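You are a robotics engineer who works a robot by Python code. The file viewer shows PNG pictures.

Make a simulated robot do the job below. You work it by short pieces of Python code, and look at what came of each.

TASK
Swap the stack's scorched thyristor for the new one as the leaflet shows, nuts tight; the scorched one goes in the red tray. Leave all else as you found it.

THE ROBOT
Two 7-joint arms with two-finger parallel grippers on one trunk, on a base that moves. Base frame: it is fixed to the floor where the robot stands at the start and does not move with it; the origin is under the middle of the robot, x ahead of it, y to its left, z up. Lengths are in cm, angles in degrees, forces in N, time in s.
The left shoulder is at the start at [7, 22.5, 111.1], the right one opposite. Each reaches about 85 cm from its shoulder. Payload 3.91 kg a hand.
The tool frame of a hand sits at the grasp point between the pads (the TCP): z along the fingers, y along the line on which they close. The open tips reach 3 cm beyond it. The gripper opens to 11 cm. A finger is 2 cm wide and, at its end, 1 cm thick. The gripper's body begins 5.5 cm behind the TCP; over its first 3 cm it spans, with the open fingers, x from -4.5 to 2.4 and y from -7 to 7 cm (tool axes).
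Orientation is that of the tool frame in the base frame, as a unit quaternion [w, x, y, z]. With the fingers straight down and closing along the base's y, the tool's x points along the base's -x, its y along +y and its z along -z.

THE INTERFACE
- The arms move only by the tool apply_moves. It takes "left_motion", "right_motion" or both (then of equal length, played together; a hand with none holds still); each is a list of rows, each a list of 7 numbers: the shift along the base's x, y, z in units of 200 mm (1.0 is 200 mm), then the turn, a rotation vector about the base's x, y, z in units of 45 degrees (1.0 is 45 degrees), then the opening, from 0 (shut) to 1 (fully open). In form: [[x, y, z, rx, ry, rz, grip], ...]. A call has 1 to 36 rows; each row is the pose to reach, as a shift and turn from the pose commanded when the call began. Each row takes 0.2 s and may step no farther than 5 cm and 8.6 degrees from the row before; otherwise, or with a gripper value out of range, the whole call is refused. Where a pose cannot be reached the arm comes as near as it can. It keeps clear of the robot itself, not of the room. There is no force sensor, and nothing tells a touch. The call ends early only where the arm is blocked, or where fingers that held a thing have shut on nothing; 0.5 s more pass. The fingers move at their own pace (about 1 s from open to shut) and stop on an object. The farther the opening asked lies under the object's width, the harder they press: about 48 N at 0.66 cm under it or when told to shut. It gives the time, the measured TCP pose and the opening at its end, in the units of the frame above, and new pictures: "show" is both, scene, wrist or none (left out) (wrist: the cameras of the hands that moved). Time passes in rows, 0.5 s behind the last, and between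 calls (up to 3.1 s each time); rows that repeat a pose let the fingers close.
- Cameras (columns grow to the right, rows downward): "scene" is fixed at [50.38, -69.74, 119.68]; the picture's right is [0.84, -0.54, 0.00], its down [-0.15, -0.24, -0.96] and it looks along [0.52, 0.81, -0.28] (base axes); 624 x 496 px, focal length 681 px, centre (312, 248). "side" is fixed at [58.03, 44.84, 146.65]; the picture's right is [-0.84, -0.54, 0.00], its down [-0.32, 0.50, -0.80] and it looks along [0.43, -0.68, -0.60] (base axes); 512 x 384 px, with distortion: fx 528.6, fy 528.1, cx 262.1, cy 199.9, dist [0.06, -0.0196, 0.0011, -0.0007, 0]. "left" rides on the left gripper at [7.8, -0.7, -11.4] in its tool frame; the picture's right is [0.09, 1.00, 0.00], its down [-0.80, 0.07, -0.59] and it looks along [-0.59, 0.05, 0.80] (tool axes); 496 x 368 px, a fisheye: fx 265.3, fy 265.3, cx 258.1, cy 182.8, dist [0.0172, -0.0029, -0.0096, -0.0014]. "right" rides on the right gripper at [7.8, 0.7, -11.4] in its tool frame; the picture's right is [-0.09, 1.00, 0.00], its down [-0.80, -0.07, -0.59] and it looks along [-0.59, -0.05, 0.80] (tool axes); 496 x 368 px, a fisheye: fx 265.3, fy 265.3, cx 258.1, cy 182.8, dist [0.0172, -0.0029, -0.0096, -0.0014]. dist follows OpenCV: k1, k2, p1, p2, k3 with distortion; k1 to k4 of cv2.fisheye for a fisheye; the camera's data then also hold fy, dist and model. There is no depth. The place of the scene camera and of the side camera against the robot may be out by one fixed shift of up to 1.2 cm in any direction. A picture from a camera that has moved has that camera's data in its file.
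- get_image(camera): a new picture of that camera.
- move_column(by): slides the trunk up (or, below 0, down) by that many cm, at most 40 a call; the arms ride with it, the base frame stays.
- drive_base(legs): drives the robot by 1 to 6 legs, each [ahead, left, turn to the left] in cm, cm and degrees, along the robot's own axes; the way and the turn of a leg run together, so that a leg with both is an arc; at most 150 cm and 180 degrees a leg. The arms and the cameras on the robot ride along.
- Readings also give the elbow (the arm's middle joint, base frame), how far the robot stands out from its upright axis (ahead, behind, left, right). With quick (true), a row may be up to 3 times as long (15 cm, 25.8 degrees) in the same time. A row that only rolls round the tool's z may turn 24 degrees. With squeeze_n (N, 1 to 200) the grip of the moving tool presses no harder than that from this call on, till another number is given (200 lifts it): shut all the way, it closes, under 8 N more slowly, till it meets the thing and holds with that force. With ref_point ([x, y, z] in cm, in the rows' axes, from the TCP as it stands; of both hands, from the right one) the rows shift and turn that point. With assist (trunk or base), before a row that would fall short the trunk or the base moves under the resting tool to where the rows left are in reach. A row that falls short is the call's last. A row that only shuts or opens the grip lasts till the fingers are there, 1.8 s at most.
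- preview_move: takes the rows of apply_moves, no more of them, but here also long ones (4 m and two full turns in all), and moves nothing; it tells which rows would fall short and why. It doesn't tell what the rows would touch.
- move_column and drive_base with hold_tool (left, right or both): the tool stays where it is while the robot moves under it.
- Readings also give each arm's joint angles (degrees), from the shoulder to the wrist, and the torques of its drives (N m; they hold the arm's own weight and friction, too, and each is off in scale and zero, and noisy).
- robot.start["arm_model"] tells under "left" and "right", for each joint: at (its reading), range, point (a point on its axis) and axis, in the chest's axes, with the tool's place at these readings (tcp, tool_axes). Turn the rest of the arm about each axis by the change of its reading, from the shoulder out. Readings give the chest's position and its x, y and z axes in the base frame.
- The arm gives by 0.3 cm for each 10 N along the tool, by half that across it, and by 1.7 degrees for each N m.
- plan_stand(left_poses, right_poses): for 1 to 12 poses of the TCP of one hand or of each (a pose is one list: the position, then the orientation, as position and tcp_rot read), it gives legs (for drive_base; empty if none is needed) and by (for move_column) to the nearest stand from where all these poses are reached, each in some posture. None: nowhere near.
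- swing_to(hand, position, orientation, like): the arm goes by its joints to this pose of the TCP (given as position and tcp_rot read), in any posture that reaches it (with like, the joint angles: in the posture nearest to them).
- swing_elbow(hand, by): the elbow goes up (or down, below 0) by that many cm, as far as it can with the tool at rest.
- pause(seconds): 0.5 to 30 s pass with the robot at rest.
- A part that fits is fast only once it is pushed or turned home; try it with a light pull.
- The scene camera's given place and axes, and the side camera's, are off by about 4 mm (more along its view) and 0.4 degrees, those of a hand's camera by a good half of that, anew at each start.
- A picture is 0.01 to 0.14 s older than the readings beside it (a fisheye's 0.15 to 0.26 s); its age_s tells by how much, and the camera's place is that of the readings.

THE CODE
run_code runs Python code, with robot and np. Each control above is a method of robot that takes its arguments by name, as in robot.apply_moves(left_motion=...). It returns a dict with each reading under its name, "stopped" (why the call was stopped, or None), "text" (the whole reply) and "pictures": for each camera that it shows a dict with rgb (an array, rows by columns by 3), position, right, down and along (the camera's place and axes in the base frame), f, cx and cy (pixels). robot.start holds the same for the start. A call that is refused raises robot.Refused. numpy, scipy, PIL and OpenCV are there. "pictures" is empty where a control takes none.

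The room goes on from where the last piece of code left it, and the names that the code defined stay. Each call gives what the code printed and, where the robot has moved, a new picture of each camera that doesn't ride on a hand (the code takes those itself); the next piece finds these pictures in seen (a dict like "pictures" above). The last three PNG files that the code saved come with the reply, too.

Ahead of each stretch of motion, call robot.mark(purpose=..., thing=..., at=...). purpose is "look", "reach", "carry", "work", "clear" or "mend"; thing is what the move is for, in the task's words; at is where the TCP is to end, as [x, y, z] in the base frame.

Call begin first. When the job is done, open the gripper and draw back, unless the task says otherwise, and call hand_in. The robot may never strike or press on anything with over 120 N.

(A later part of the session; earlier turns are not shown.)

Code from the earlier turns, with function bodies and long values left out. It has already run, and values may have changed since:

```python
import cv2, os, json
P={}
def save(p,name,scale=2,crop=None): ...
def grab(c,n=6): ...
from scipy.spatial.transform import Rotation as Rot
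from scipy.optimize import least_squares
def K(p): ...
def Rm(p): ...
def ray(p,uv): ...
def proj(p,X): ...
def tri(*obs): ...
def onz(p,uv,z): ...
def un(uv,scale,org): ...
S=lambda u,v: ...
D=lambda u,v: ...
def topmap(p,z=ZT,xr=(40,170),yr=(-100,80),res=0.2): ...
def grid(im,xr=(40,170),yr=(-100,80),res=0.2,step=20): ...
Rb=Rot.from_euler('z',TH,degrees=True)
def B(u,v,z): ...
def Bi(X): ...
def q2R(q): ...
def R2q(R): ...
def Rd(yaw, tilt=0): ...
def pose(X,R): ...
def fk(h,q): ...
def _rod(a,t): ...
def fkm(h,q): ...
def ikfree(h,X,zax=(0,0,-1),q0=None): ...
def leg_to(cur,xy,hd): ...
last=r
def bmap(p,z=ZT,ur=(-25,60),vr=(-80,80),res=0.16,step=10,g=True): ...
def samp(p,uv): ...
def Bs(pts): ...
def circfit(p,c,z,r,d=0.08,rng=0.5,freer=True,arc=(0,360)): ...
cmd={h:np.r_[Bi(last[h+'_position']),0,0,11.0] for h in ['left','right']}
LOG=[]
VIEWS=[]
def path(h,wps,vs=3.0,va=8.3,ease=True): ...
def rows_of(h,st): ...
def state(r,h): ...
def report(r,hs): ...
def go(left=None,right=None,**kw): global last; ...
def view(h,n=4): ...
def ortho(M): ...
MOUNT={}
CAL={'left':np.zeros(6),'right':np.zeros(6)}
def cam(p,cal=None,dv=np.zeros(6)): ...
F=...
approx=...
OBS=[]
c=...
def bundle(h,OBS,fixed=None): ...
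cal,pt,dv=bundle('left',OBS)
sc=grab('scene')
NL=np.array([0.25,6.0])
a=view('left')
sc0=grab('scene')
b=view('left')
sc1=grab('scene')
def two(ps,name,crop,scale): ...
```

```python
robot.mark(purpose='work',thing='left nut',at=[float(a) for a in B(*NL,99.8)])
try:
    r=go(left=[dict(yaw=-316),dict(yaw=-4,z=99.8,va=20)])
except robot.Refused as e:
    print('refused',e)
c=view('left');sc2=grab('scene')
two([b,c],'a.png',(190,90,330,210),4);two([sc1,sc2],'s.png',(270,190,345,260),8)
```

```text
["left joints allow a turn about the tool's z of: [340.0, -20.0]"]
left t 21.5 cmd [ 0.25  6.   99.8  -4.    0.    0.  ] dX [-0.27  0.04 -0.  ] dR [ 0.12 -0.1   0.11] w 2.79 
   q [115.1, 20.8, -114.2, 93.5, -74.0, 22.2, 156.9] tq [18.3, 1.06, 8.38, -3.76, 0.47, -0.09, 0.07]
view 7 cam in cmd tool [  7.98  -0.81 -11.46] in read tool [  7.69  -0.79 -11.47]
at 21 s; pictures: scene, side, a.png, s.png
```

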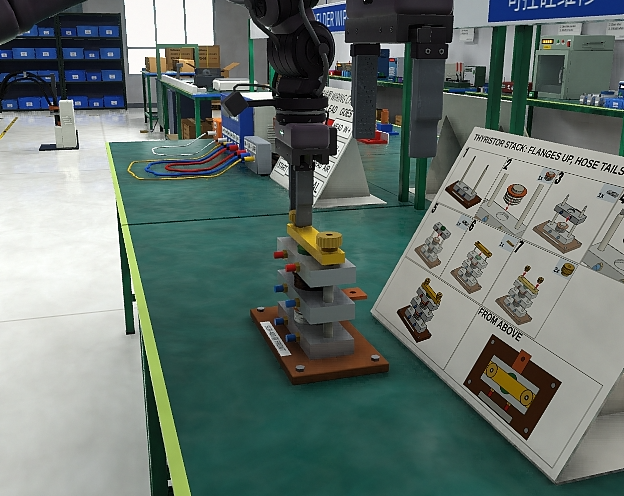

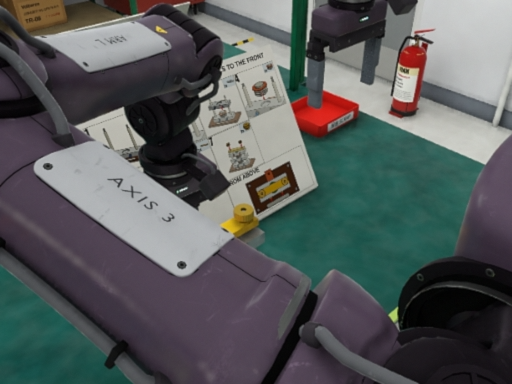

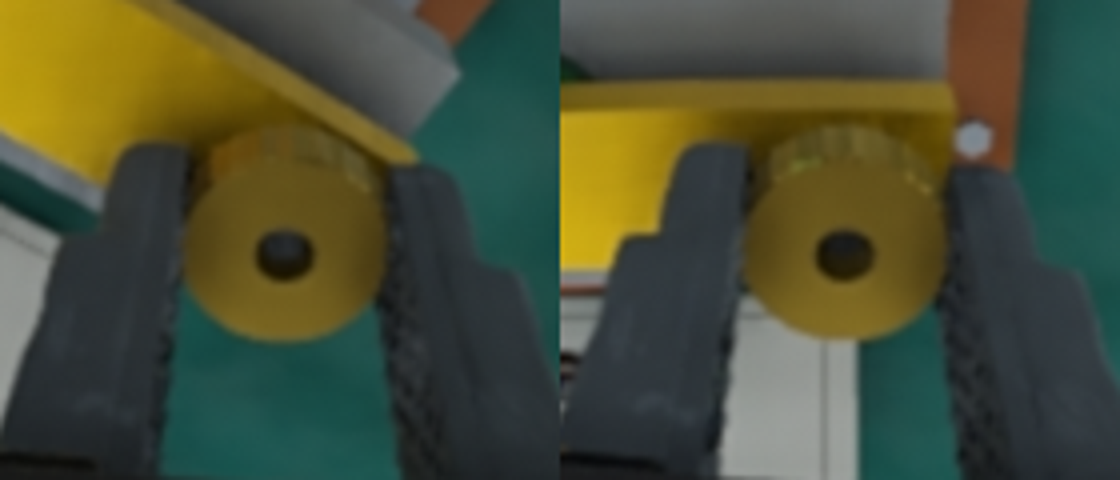

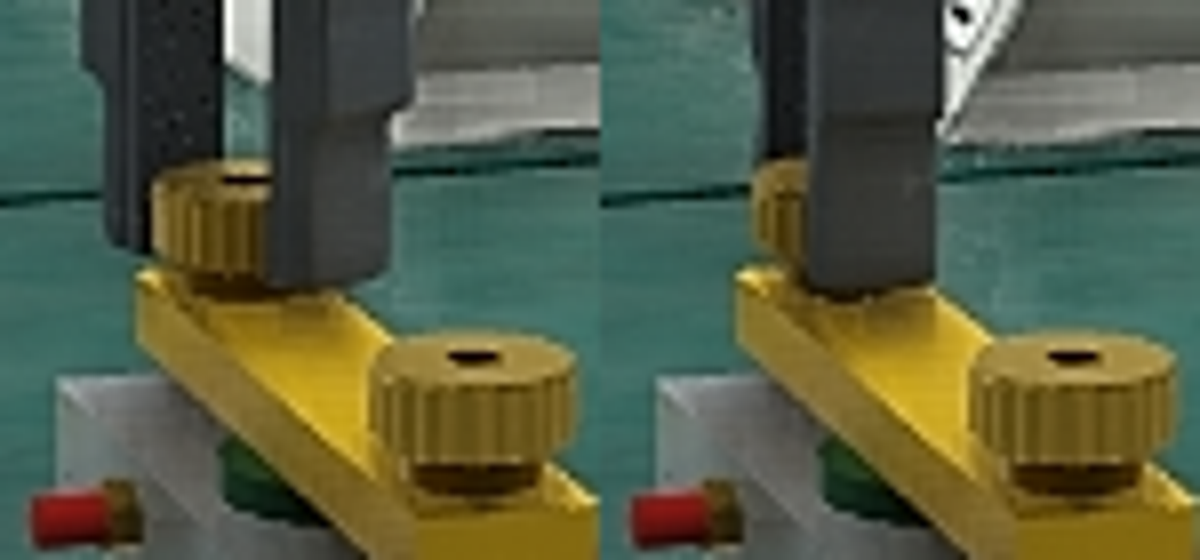

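```python
r=go(left=[dict(g=4.4),dict(yaw=-332,z=99.6,va=23.5)])
a=view('left');sc3=grab('scene',8)
two([sc0,sc3],'s.png',(280,200,320,240),14)
def vshift(p0,p1,box):
    x0,y0,x1,y1=box;X,Y=np.meshgrid(np.arange(x0,x1),np.arange(y0,y1));uv=np.c_[X.ravel(),Y.ravel()].astype(float)
    g=lambda p:dict(rgb=cv2.GaussianBlur(p['rgb'].astype(np.float32),(0,0),0.8));p0=g(p0);p1=g(p1)
    f=lambda d:np.mean((samp(p0,uv-[0,d/2])-samp(p1,uv+[0,d/2]))**2)
    return min(np.arange(-6,6,0.02),key=f)
print('rise px',-vshift(sc0,sc3,(290,206,306,217)))
two([VIEWS[5],a],'a.png',(190,90,330,210),4)
```

```text
["left joints allow a turn about the tool's z of: [20.0, -340.0]"]
left t 25.5 cmd [   0.25    6.     99.6  -332.      0.      4.4 ] dX [-0.2  -0.07  0.13] dR [0.06 0.15 0.08] w 4.41 
   q [129.2, 13.0, -133.9, 97.4, -52.1, 33.6, -161.3] tq [14.79, 0.91, 5.14, -4.62, 0.0, 0.12, 0.08]
view 8 cam in cmd tool [  7.91  -0.74 -11.55] in read tool [  7.72  -0.73 -11.41]
rise px 0.9000000000001087
at 26 s; pictures: scene, side, s.png, a.png
```

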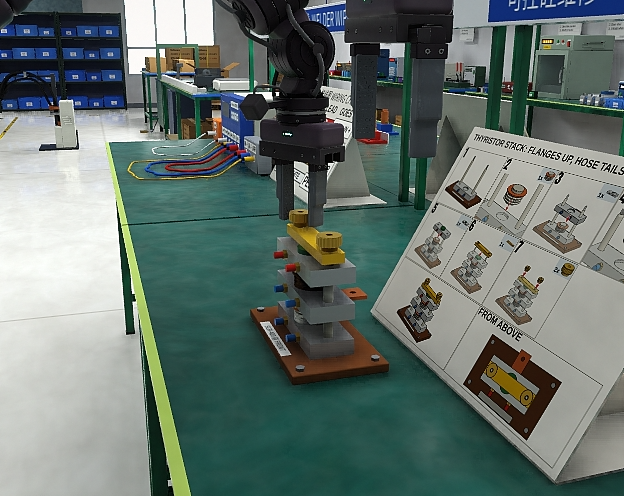

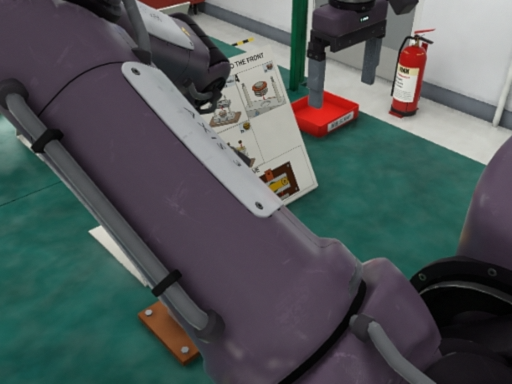

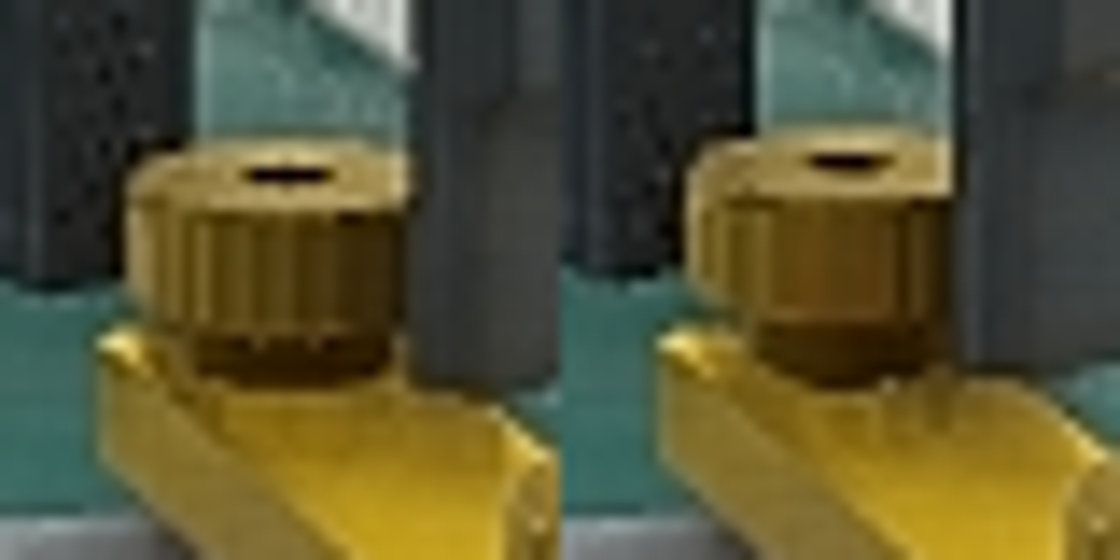

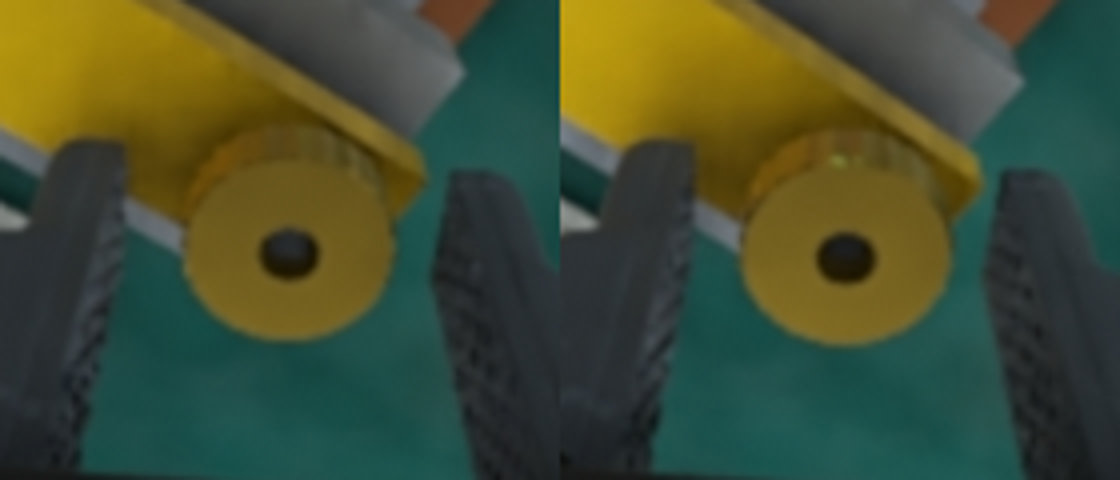

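```python
r=go(left=[dict(g=0),dict(yaw=-4,z=100.0,va=22)])
c=view('left');sc4=grab('scene',8)
print('rise px',-vshift(sc0,sc2,(289,207,295,217)),-vshift(sc0,sc4,(289,207,295,217)))
two([VIEWS[7],c],'a.png',(190,90,330,210),4);two([sc2,sc4],'s.png',(280,200,320,240),14)
```

```text
["left joints allow a turn about the tool's z of: [340.0, -20.0]"]
left t 29.6 cmd [  0.25   6.   100.    -4.     0.     0.  ] dX [-0.25  0.11 -0.23] dR [0.21 0.25 0.33] w 2.81 
   q [115.0, 20.8, -113.7, 93.3, -74.5, 22.2, 156.9] tq [18.45, 0.79, 9.64, -4.85, 0.54, -0.49, 0.11]
view 9 cam in cmd tool [  7.97  -0.8  -11.3 ] in read tool [  7.77  -0.81 -11.5 ]
rise px 0.6400000000001143 1.260000000000101
at 30 s; pictures: scene, side, a.png, s.png
```

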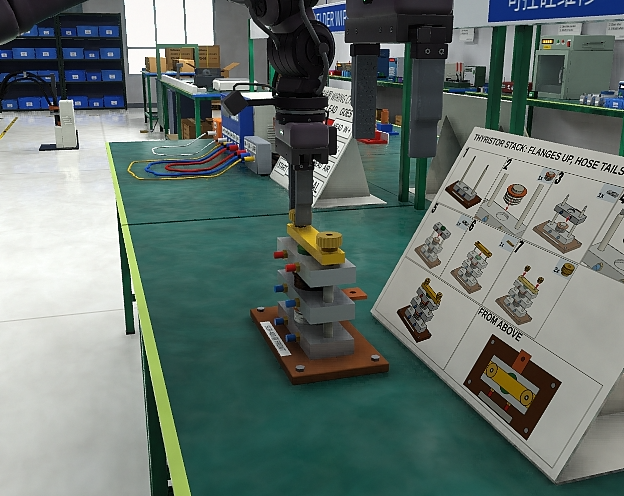

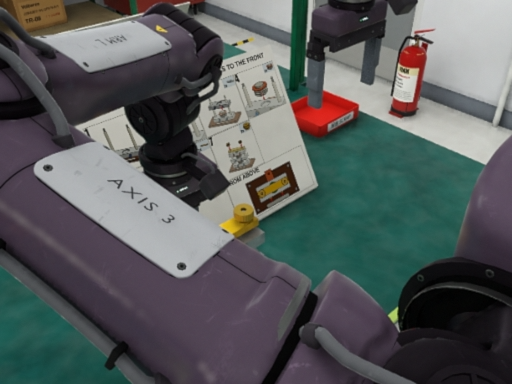

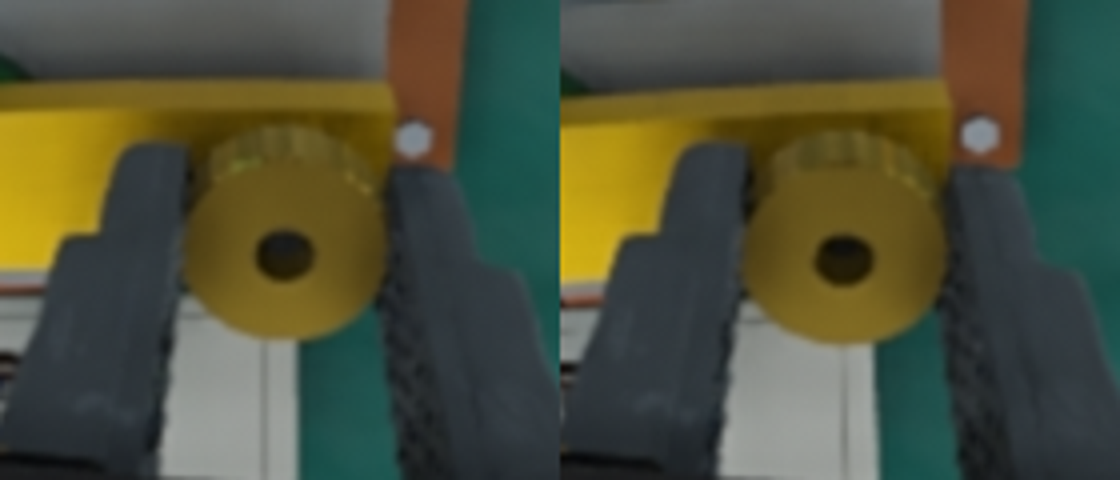

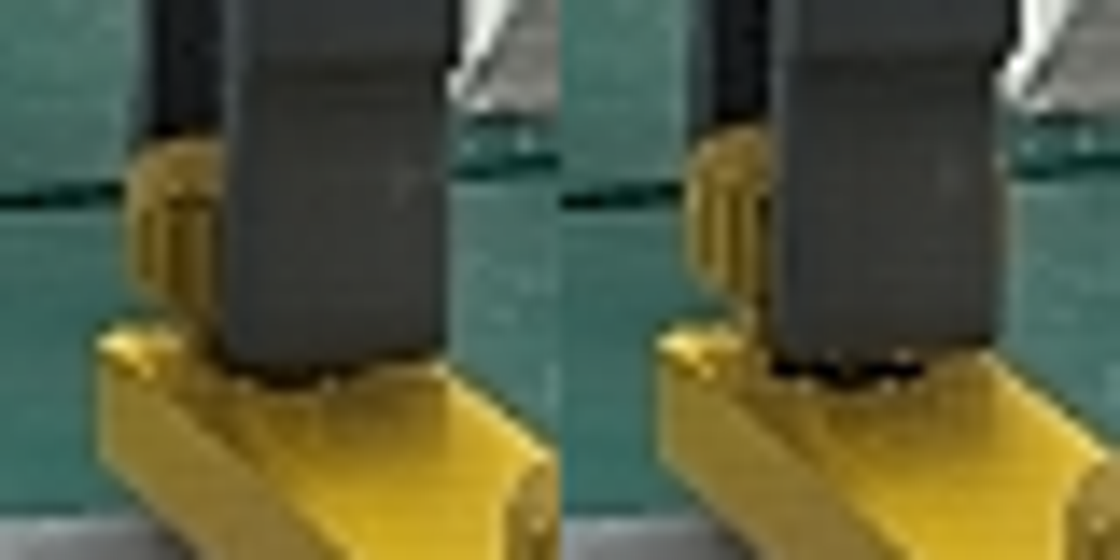

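```python
r=go(left=[dict(g=4.4),dict(yaw=-332,z=99.7,va=23.5)])
sc3b=grab('scene',8);print('rise px',-vshift(sc0,sc3b,(290,205,306,217)))
r=go(left=[dict(g=0),dict(yaw=-4,z=100.15,va=22)])
c=view('left');sc5=grab('scene',8)
print('rise px',-vshift(sc0,sc5,(289,206,295,217)))
two([VIEWS[9],c],'a.png',(190,90,330,210),4);two([sc4,sc5],'s.png',(280,200,320,240),14)
```

```text
["left joints allow a turn about the tool's z of: [20.0, -340.0]"]
left t 33.6 cmd [   0.25    6.     99.7  -332.      0.      4.4 ] dX [-0.18  0.03  0.17] dR [ 0.09  0.4  -0.04] w 4.44 
   q [129.0, 13.1, -133.6, 97.2, -52.7, 33.7, -161.7] tq [15.71, 2.02, 5.2, -4.0, -0.11, 0.02, 0.18]
rise px 1.5800000000000942
["left joints allow a turn about the tool's z of: [340.0, -20.0]"]
left t 37.7 cmd [  0.25   6.   100.15  -4.     0.     0.  ] dX [-0.29  0.04 -0.12] dR [0.09 0.24 0.45] w 2.83 
   q [117.0, 20.3, -116.5, 94.1, -71.8, 23.8, 158.0] tq [20.27, 0.73, 8.95, -4.8, 0.19, -0.36, 0.19]
view 10 cam in cmd tool [  7.95  -0.82 -11.22] in read tool [  7.71  -0.76 -11.31]
rise px 2.480000000000075
at 38 s; pictures: scene, side, a.png, s.png
```

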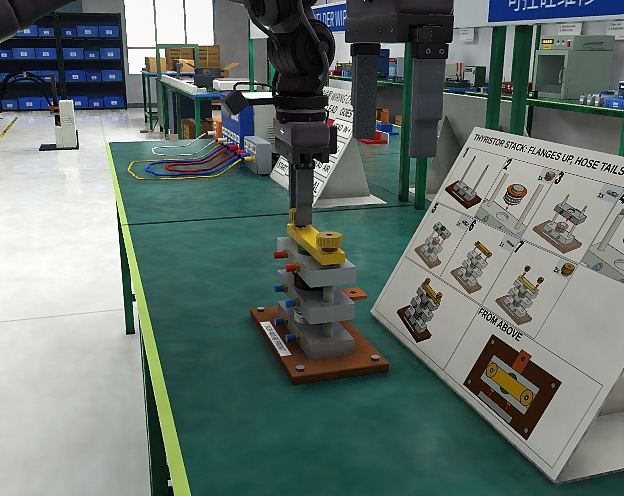

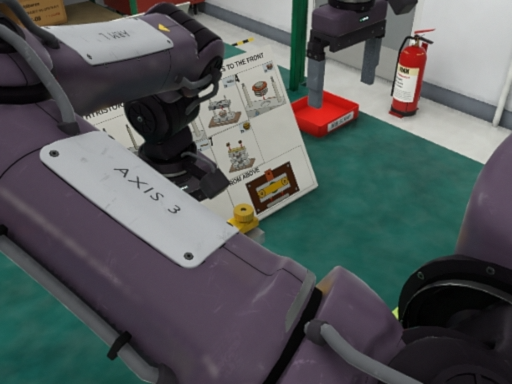

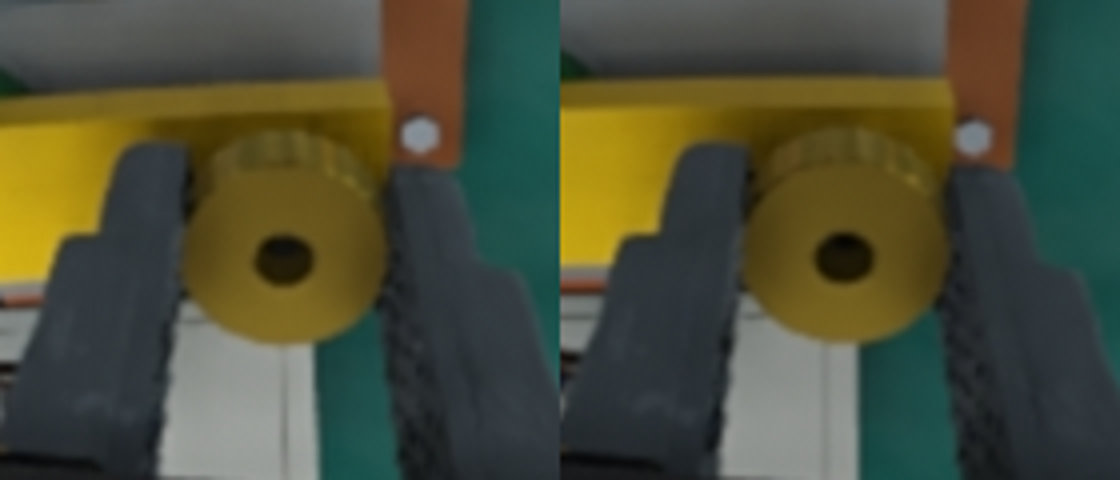

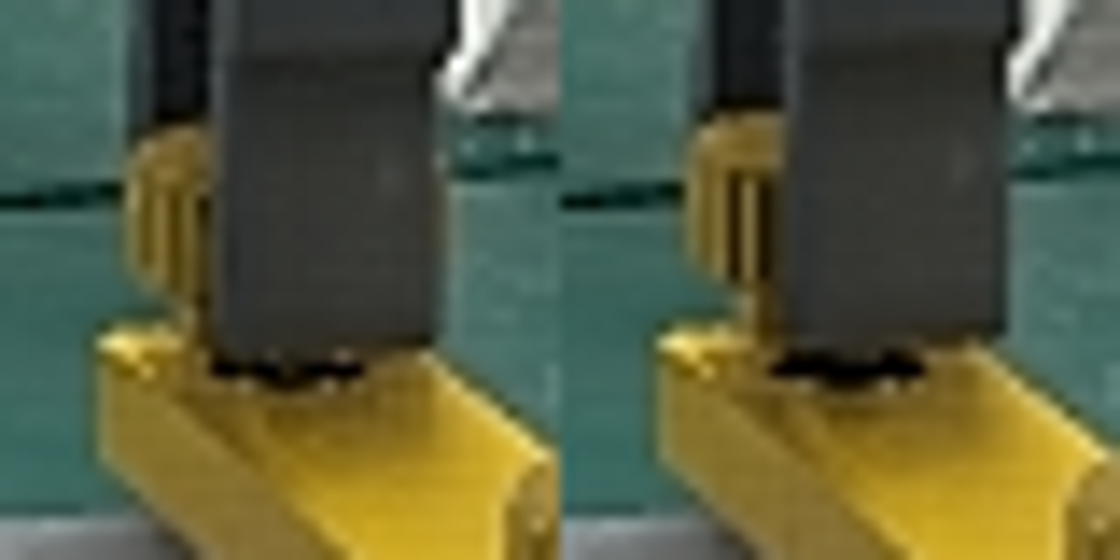

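```python
def vshift(p0,p1,box,rng=(-14,3)):
    x0,y0,x1,y1=box;X,Y=np.meshgrid(np.arange(x0,x1),np.arange(y0,y1));uv=np.c_[X.ravel(),Y.ravel()].astype(float)
    g=lambda p:dict(rgb=cv2.GaussianBlur(p['rgb'].astype(np.float32),(0,0),0.8));p0=g(p0);p1=g(p1);s0=samp(p0,uv)
    f=lambda d:np.mean((s0-samp(p1,uv+[0,d]))**2)
    d=min(np.arange(*rng,0.25),key=f);return min(np.arange(d-.25,d+.25,0.03),key=f)
nL=3
while nL<5:
    z0=99.48+0.114*nL
    r=go(left=[dict(g=4.4),dict(yaw=-332,z=z0,va=23.5),dict(g=0),dict(yaw=-4,z=z0+0.45,va=22)]);nL+=1
    s=grab('scene',8);rise=-vshift(sc0,s,(289,208,295,218))*0.137
    print(nL,'rise',rise,'expected',0.114*nL)
    if abs(rise-0.114*nL)>0.15 or r['left_joint torques'][0]<17: break
c=view('left')
two([VIEWS[10],c],'a.png',(190,90,330,210),4);two([sc5,s],'s.png',(280,200,320,240),14)
```

```text
["left joints allow a turn about the tool's z of: [340.0, -20.0]"]
left t 45.8 cmd [  0.25   6.   100.27  -4.     0.     0.  ] dX [-0.35  0.08 -0.09] dR [0.21 0.25 0.11] w 2.82 
   q [115.4, 20.9, -113.9, 93.5, -74.4, 22.7, 156.8] tq [19.67, 0.82, 9.96, -4.98, 0.46, -0.41, 0.09]
4 rise 0.42881000000000014 expected 0.456
["left joints allow a turn about the tool's z of: [340.0, -20.0]"]
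left t 53.6 cmd [  0.25   6.   100.39  -4.     0.     0.  ] dX [-0.28  0.07  0.15] dR [0.1  0.12 0.11] w 2.79 
   q [117.1, 20.3, -115.6, 93.7, -72.9, 24.1, 157.3] tq [15.64, 0.26, 7.06, -3.45, -0.07, 0.12, 0.12]
5 rise 0.8356999999999999 expected 0.5700000000000001
view 11 cam in cmd tool [  7.86  -0.83 -11.59] in read tool [  7.6   -0.85 -11.42]
at 54 s; pictures: scene, side, a.png, s.png
```

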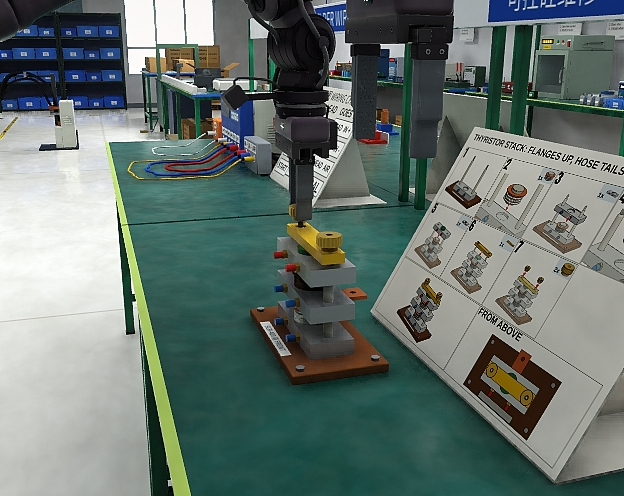

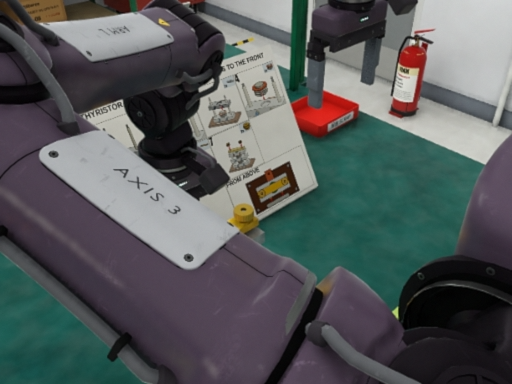

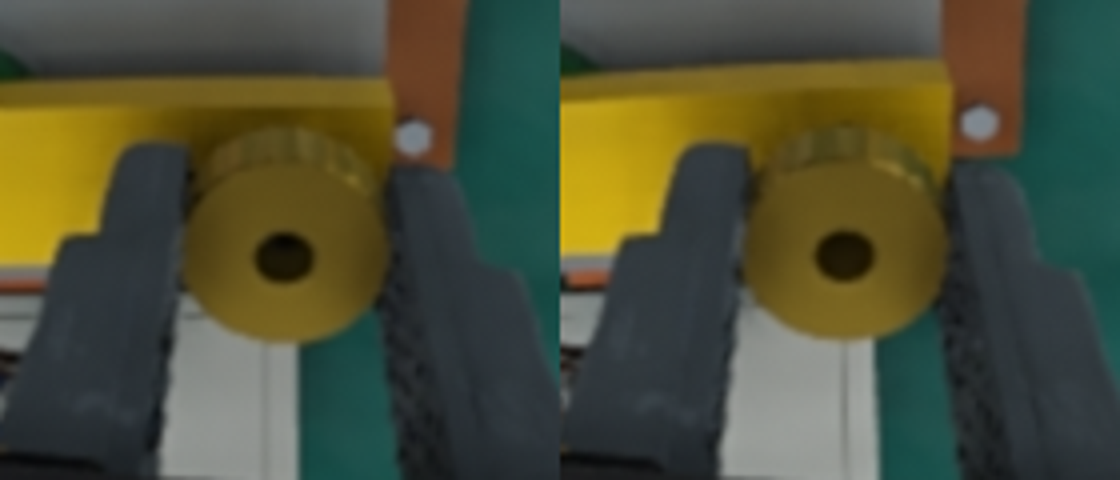

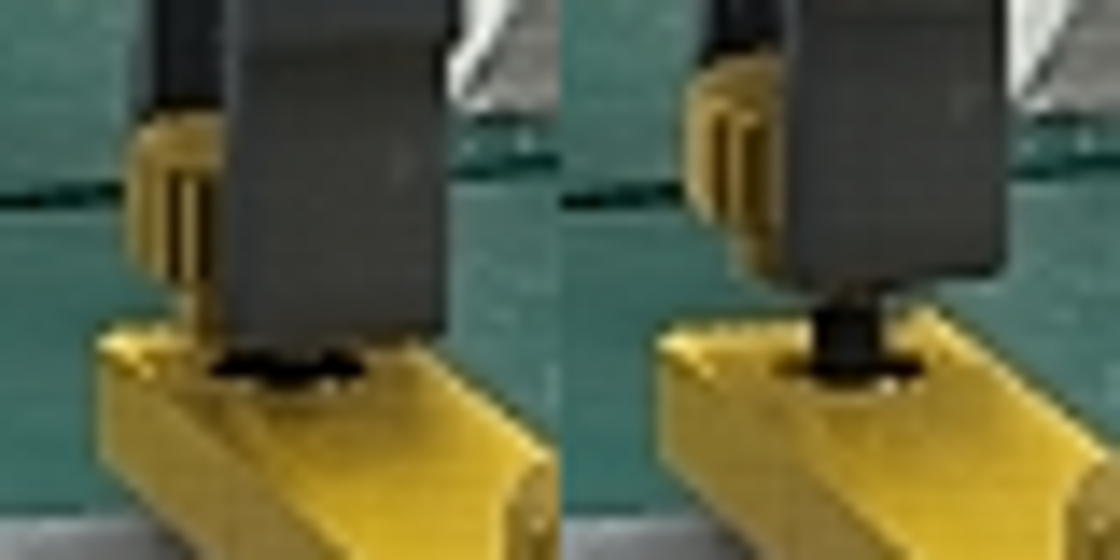

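```python
robot.mark(purpose='carry',thing='left nut',at=[float(a) for a in B(-10,19,85.4)])
r=go(left=[dict(z=102.6,vs=1.2),dict(u=-3,v=10,z=103),dict(u=-8.5,v=17,z=97),dict(u=-10,v=19,z=89),dict(z=86.2,vs=1.5),dict(z=85.45,vs=0.5)],
     right=[dict(n=4),dict(u=0,v=-9,z=108,yaw=4,g=6),dict(u=0,v=-5.6,z=103.5,yaw=5,g=5,vs=2)])
```

```text
["left joints allow a turn about the tool's z of: [330.0, -20.0]", "right joints allow a turn about the tool's z of: [10.0, -350.0]"]
left t 57.8 cmd [-10.    19.    85.45  -4.     0.     0.  ] dX [-0.35 -0.07  0.15] dR [-0.01  0.11 -0.12] w 2.79 
   q [101.0, 49.3, -121.6, 116.7, -66.1, -3.7, 150.5] tq [11.89, -1.15, 6.5, 0.83, 0.06, -0.04, 0.08]
right t 57.8 cmd [  0.   -5.6 103.5   5.    0.    5. ] dX [-0.31 -0.12  0.15] dR [ 0.07  0.25 -0.01] w 5.02 
   q [124.9, 11.6, -120.1, 91.6, -66.6, 33.5, 163.0] tq [16.74, 2.65, 5.82, -4.16, -0.11, 0.1, -0.02]
at 58 s; pictures: scene, side
```

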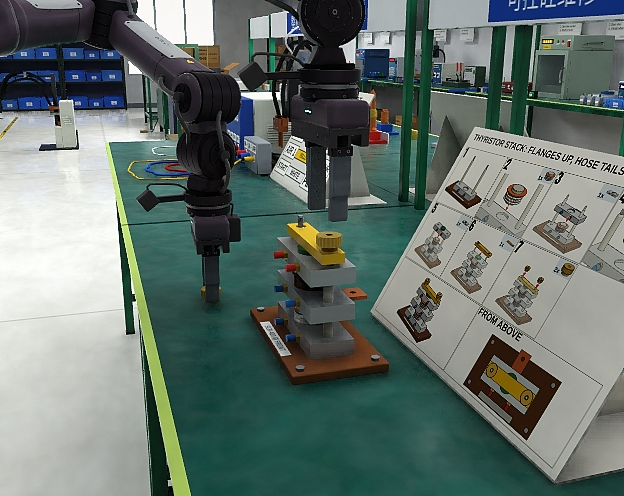

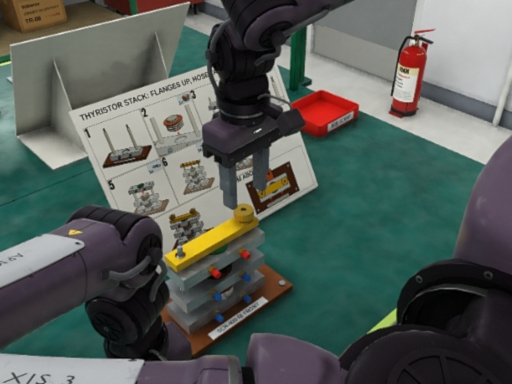

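```python
a=view('left');b=view('right');s=grab('scene',8)
save(a,'a.png');save(b,'b.png');save(s,'s.png',6,(190,170,380,330))
p=cam(b);print(circfit(p,(0,-5.6),98.0,1.48,rng=0.8))
```

```text
view 12 cam in cmd tool [  7.86  -0.81 -11.64] in read tool [  7.54  -0.73 -11.47]
view 13 cam in cmd tool [  8.03   0.66 -11.53] in read tool [  7.76   0.77 -11.35]
[ 0.46 -5.61  1.51 11.14]
at 58 s; pictures: a.png, b.png, s.png
```

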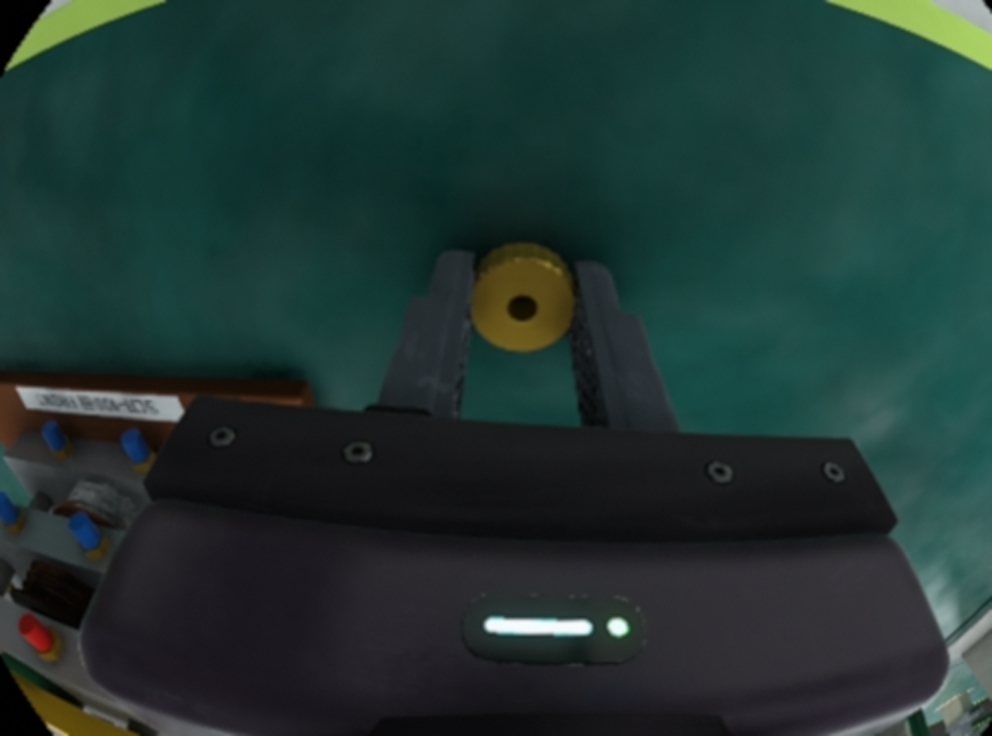

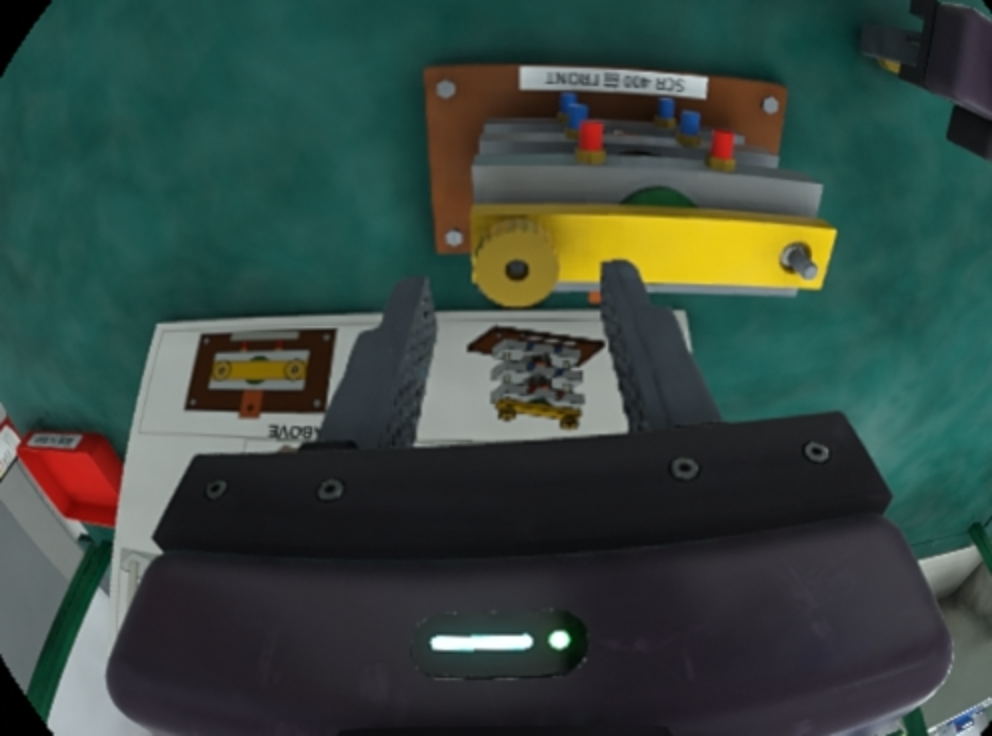

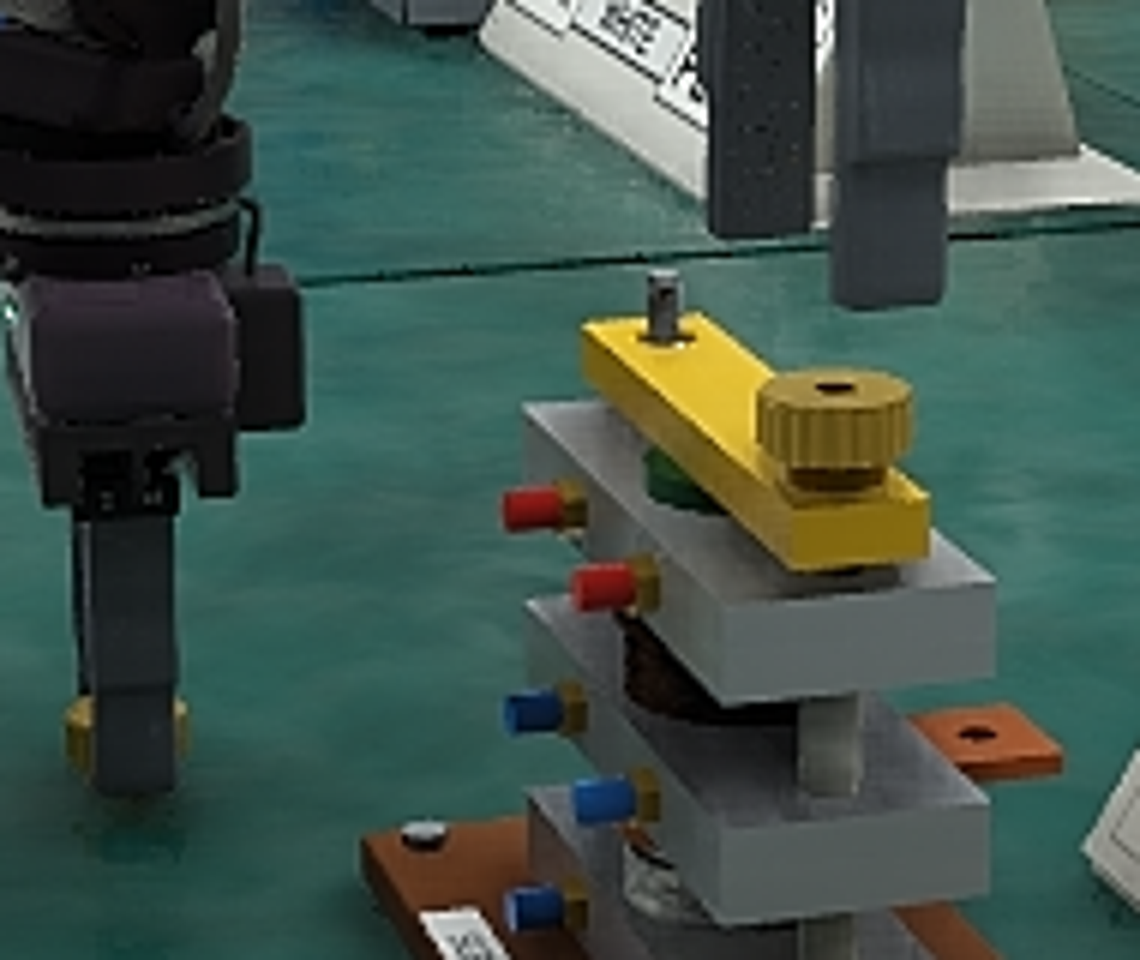

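```python
NR=np.array([0.28,-5.6])
r=go(left=[dict(z=85.1,n=2)],right=[dict(u=NR[0],v=NR[1],z=99.48,g=4.6,n=3)])
s2=grab('scene',8)
print('left nut sank',vshift(s,s2,(199,280,224,304),(-3,6))*0.15)
```

```text
["left joints allow a turn about the tool's z of: [330.0, -20.0]", "right joints allow a turn about the tool's z of: [10.0, -350.0]"]
left t 58.7 cmd [-10.   19.   85.1  -4.    0.    0. ] dX [-0.22 -0.07  0.39] dR [-0.01  0.11 -0.12] w 2.79 
   q [100.6, 49.2, -121.7, 116.5, -65.8, -4.2, 150.3] tq [11.88, -0.35, 5.82, 1.53, 0.13, -0.06, 0.11]
right t 58.7 cmd [ 0.28 -5.6  99.48  5.    0.    4.6 ] dX [-0.33 -0.08 -0.02] dR [ 0.05  0.36 -0.01] w 4.73 
   q [118.6, 11.7, -119.5, 90.4, -66.4, 27.9, 162.5] tq [16.68, 2.44, 6.08, -3.88, -0.1, 0.02, -0.02]
left nut sank 0.24150000000000005
at 59 s; pictures: scene, side
```

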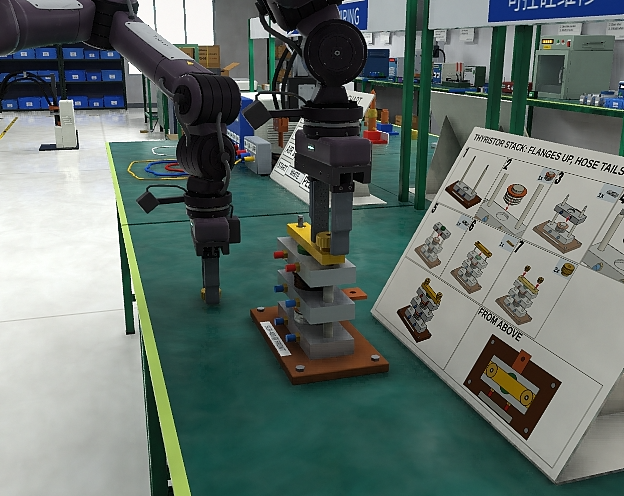

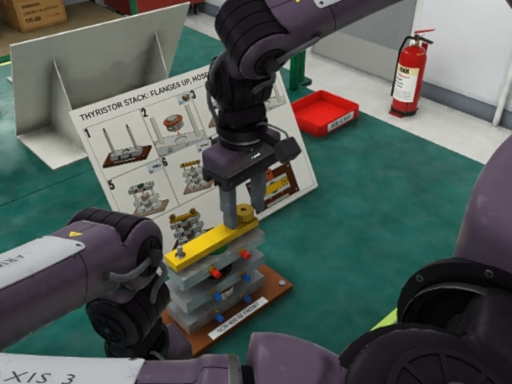

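```python
b=view('right');sR0=grab('scene',8)
save(b,'b.png',6,(190,90,330,210));save(sR0,'s.png',6,(190,190,380,330))
p=cam(b);print(circfit(p,(0.3,-5.6),97.9,1.48,rng=0.4))
print(circfit(cam(VIEWS[5]),(0.3,6),97.9,1.48,rng=0.4))
```

```text
view 14 cam in cmd tool [  7.88   0.62 -11.66] in read tool [  7.61   0.69 -11.63]
[ 0.4  -5.6   1.47 10.87]
[0.19 6.04 1.49 9.73]
at 59 s; pictures: b.png, s.png
```

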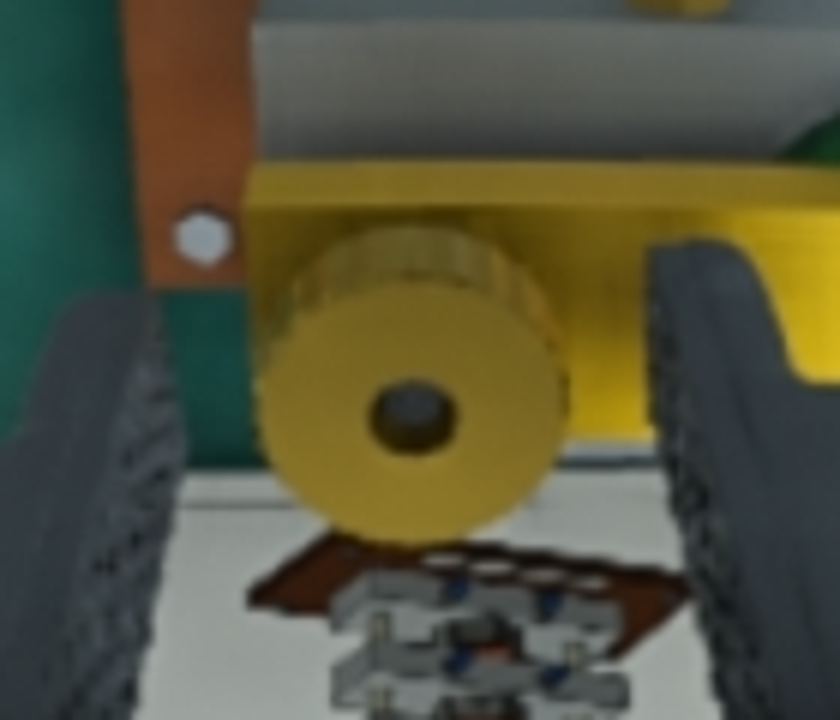

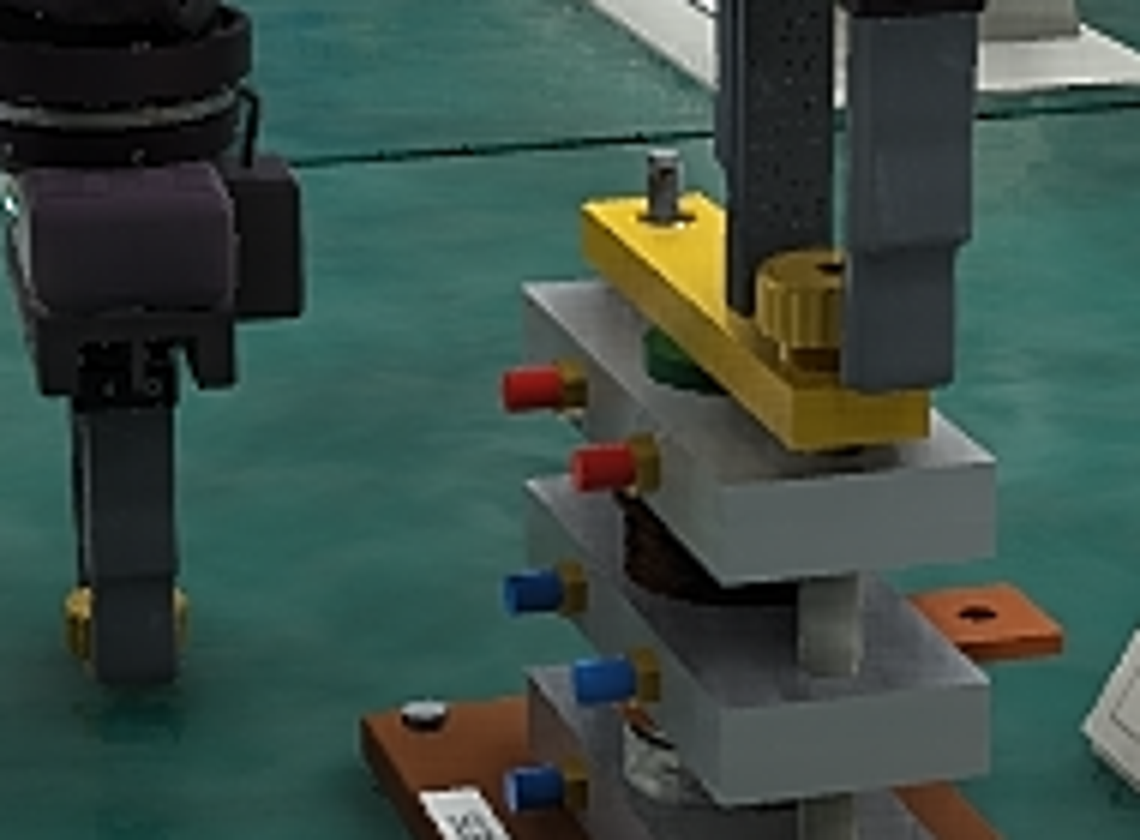

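```python
robot.mark(purpose='clear',thing='left nut',at=[float(a) for a in B(-2,20,104)])
r=go(left=[dict(g=4.8),dict(z=89,vs=2),dict(u=-2,v=20,z=104,yaw=-90,g=5.5)])
robot.mark(purpose='work',thing='right nut',at=[float(a) for a in B(*NR,100.4)])
r=go(right=[dict(g=0),dict(yaw=21),dict(yaw=331,z=99.65,va=21)])
r=go(right=[dict(g=4.4),dict(yaw=170,z=99.6,va=23.5)])
```

```text
["left joints allow a turn about the tool's z of: [230.0, -110.0]"]
left t 62.6 cmd [ -2.   20.  104.  -90.    0.    5.5] dX [-0.12 -0.01  0.17] dR [-0.02  0.16  0.05] w 5.37 
   q [129.6, 41.6, -124.4, 104.9, -76.8, 25.9, 57.4] tq [13.35, -2.47, 6.84, -3.23, 0.07, -0.1, 0.13]
["right joints allow a turn about the tool's z of: [340.0, -30.0]"]
right t 67.1 cmd [  0.28  -5.6   99.65 331.     0.     0.  ] dX [-0.21  0.    0.03] dR [ 0.11 -0.01 -0.15] w 2.74 
   q [129.1, 5.8, -133.6, 94.3, -48.3, 35.8, -154.0] tq [17.55, 4.22, 3.68, -4.57, -1.06, 0.24, -0.06]
["right joints allow a turn about the tool's z of: [180.0, -190.0]"]
right t 69.6 cmd [  0.28  -5.6   99.6  170.     0.     4.4 ] dX [-0.22 -0.18  0.09] dR [-0.11 -0.12 -0.07] w 4.42 
   q [115.7, 13.1, -115.0, 89.7, -71.3, 24.7, -4.6] tq [16.97, 1.28, 6.51, -3.33, -0.16, 0.13, -0.05]
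at 70 s; pictures: scene, side
```

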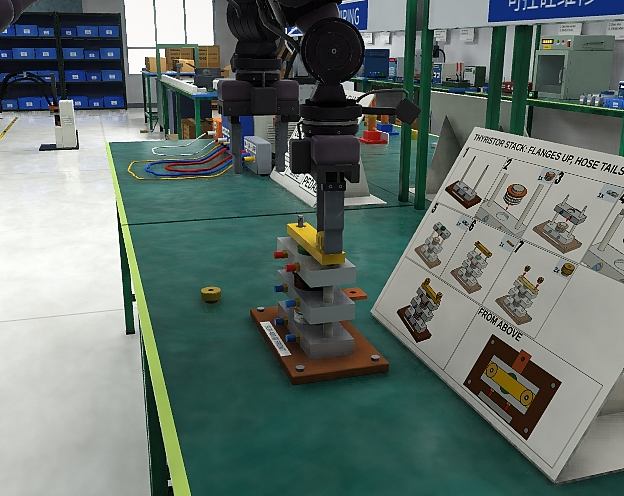

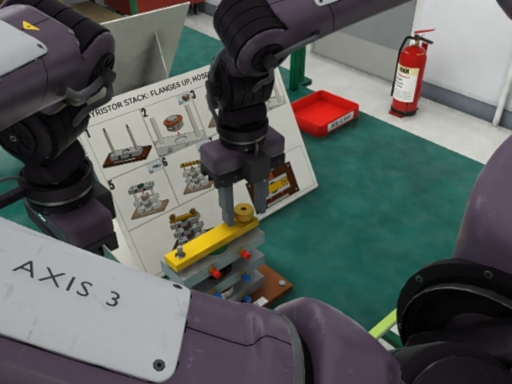

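```python
a=view('left');b=view('right');s=grab('scene',8)
print('rise',-vshift(sc0,s,(320,230,338,242))*0.12)
print(circfit(cam(b),(0.3,-5.6),98.0,1.48,rng=0.5))
save(a,'a.png');save(b,'b.png');save(s,'s.png',6,(190,190,380,330))
```

```text
view 15 cam in cmd tool [  7.75  -0.76 -11.63] in read tool [  7.8   -0.66 -11.47]
view 16 cam in cmd tool [  7.54   0.7  -11.64] in read tool [  7.76   0.49 -11.53]
rise -0.3575999999999996
[ 0.2  -5.42  1.52  9.81]
at 70 s; pictures: a.png, b.png, s.png
```

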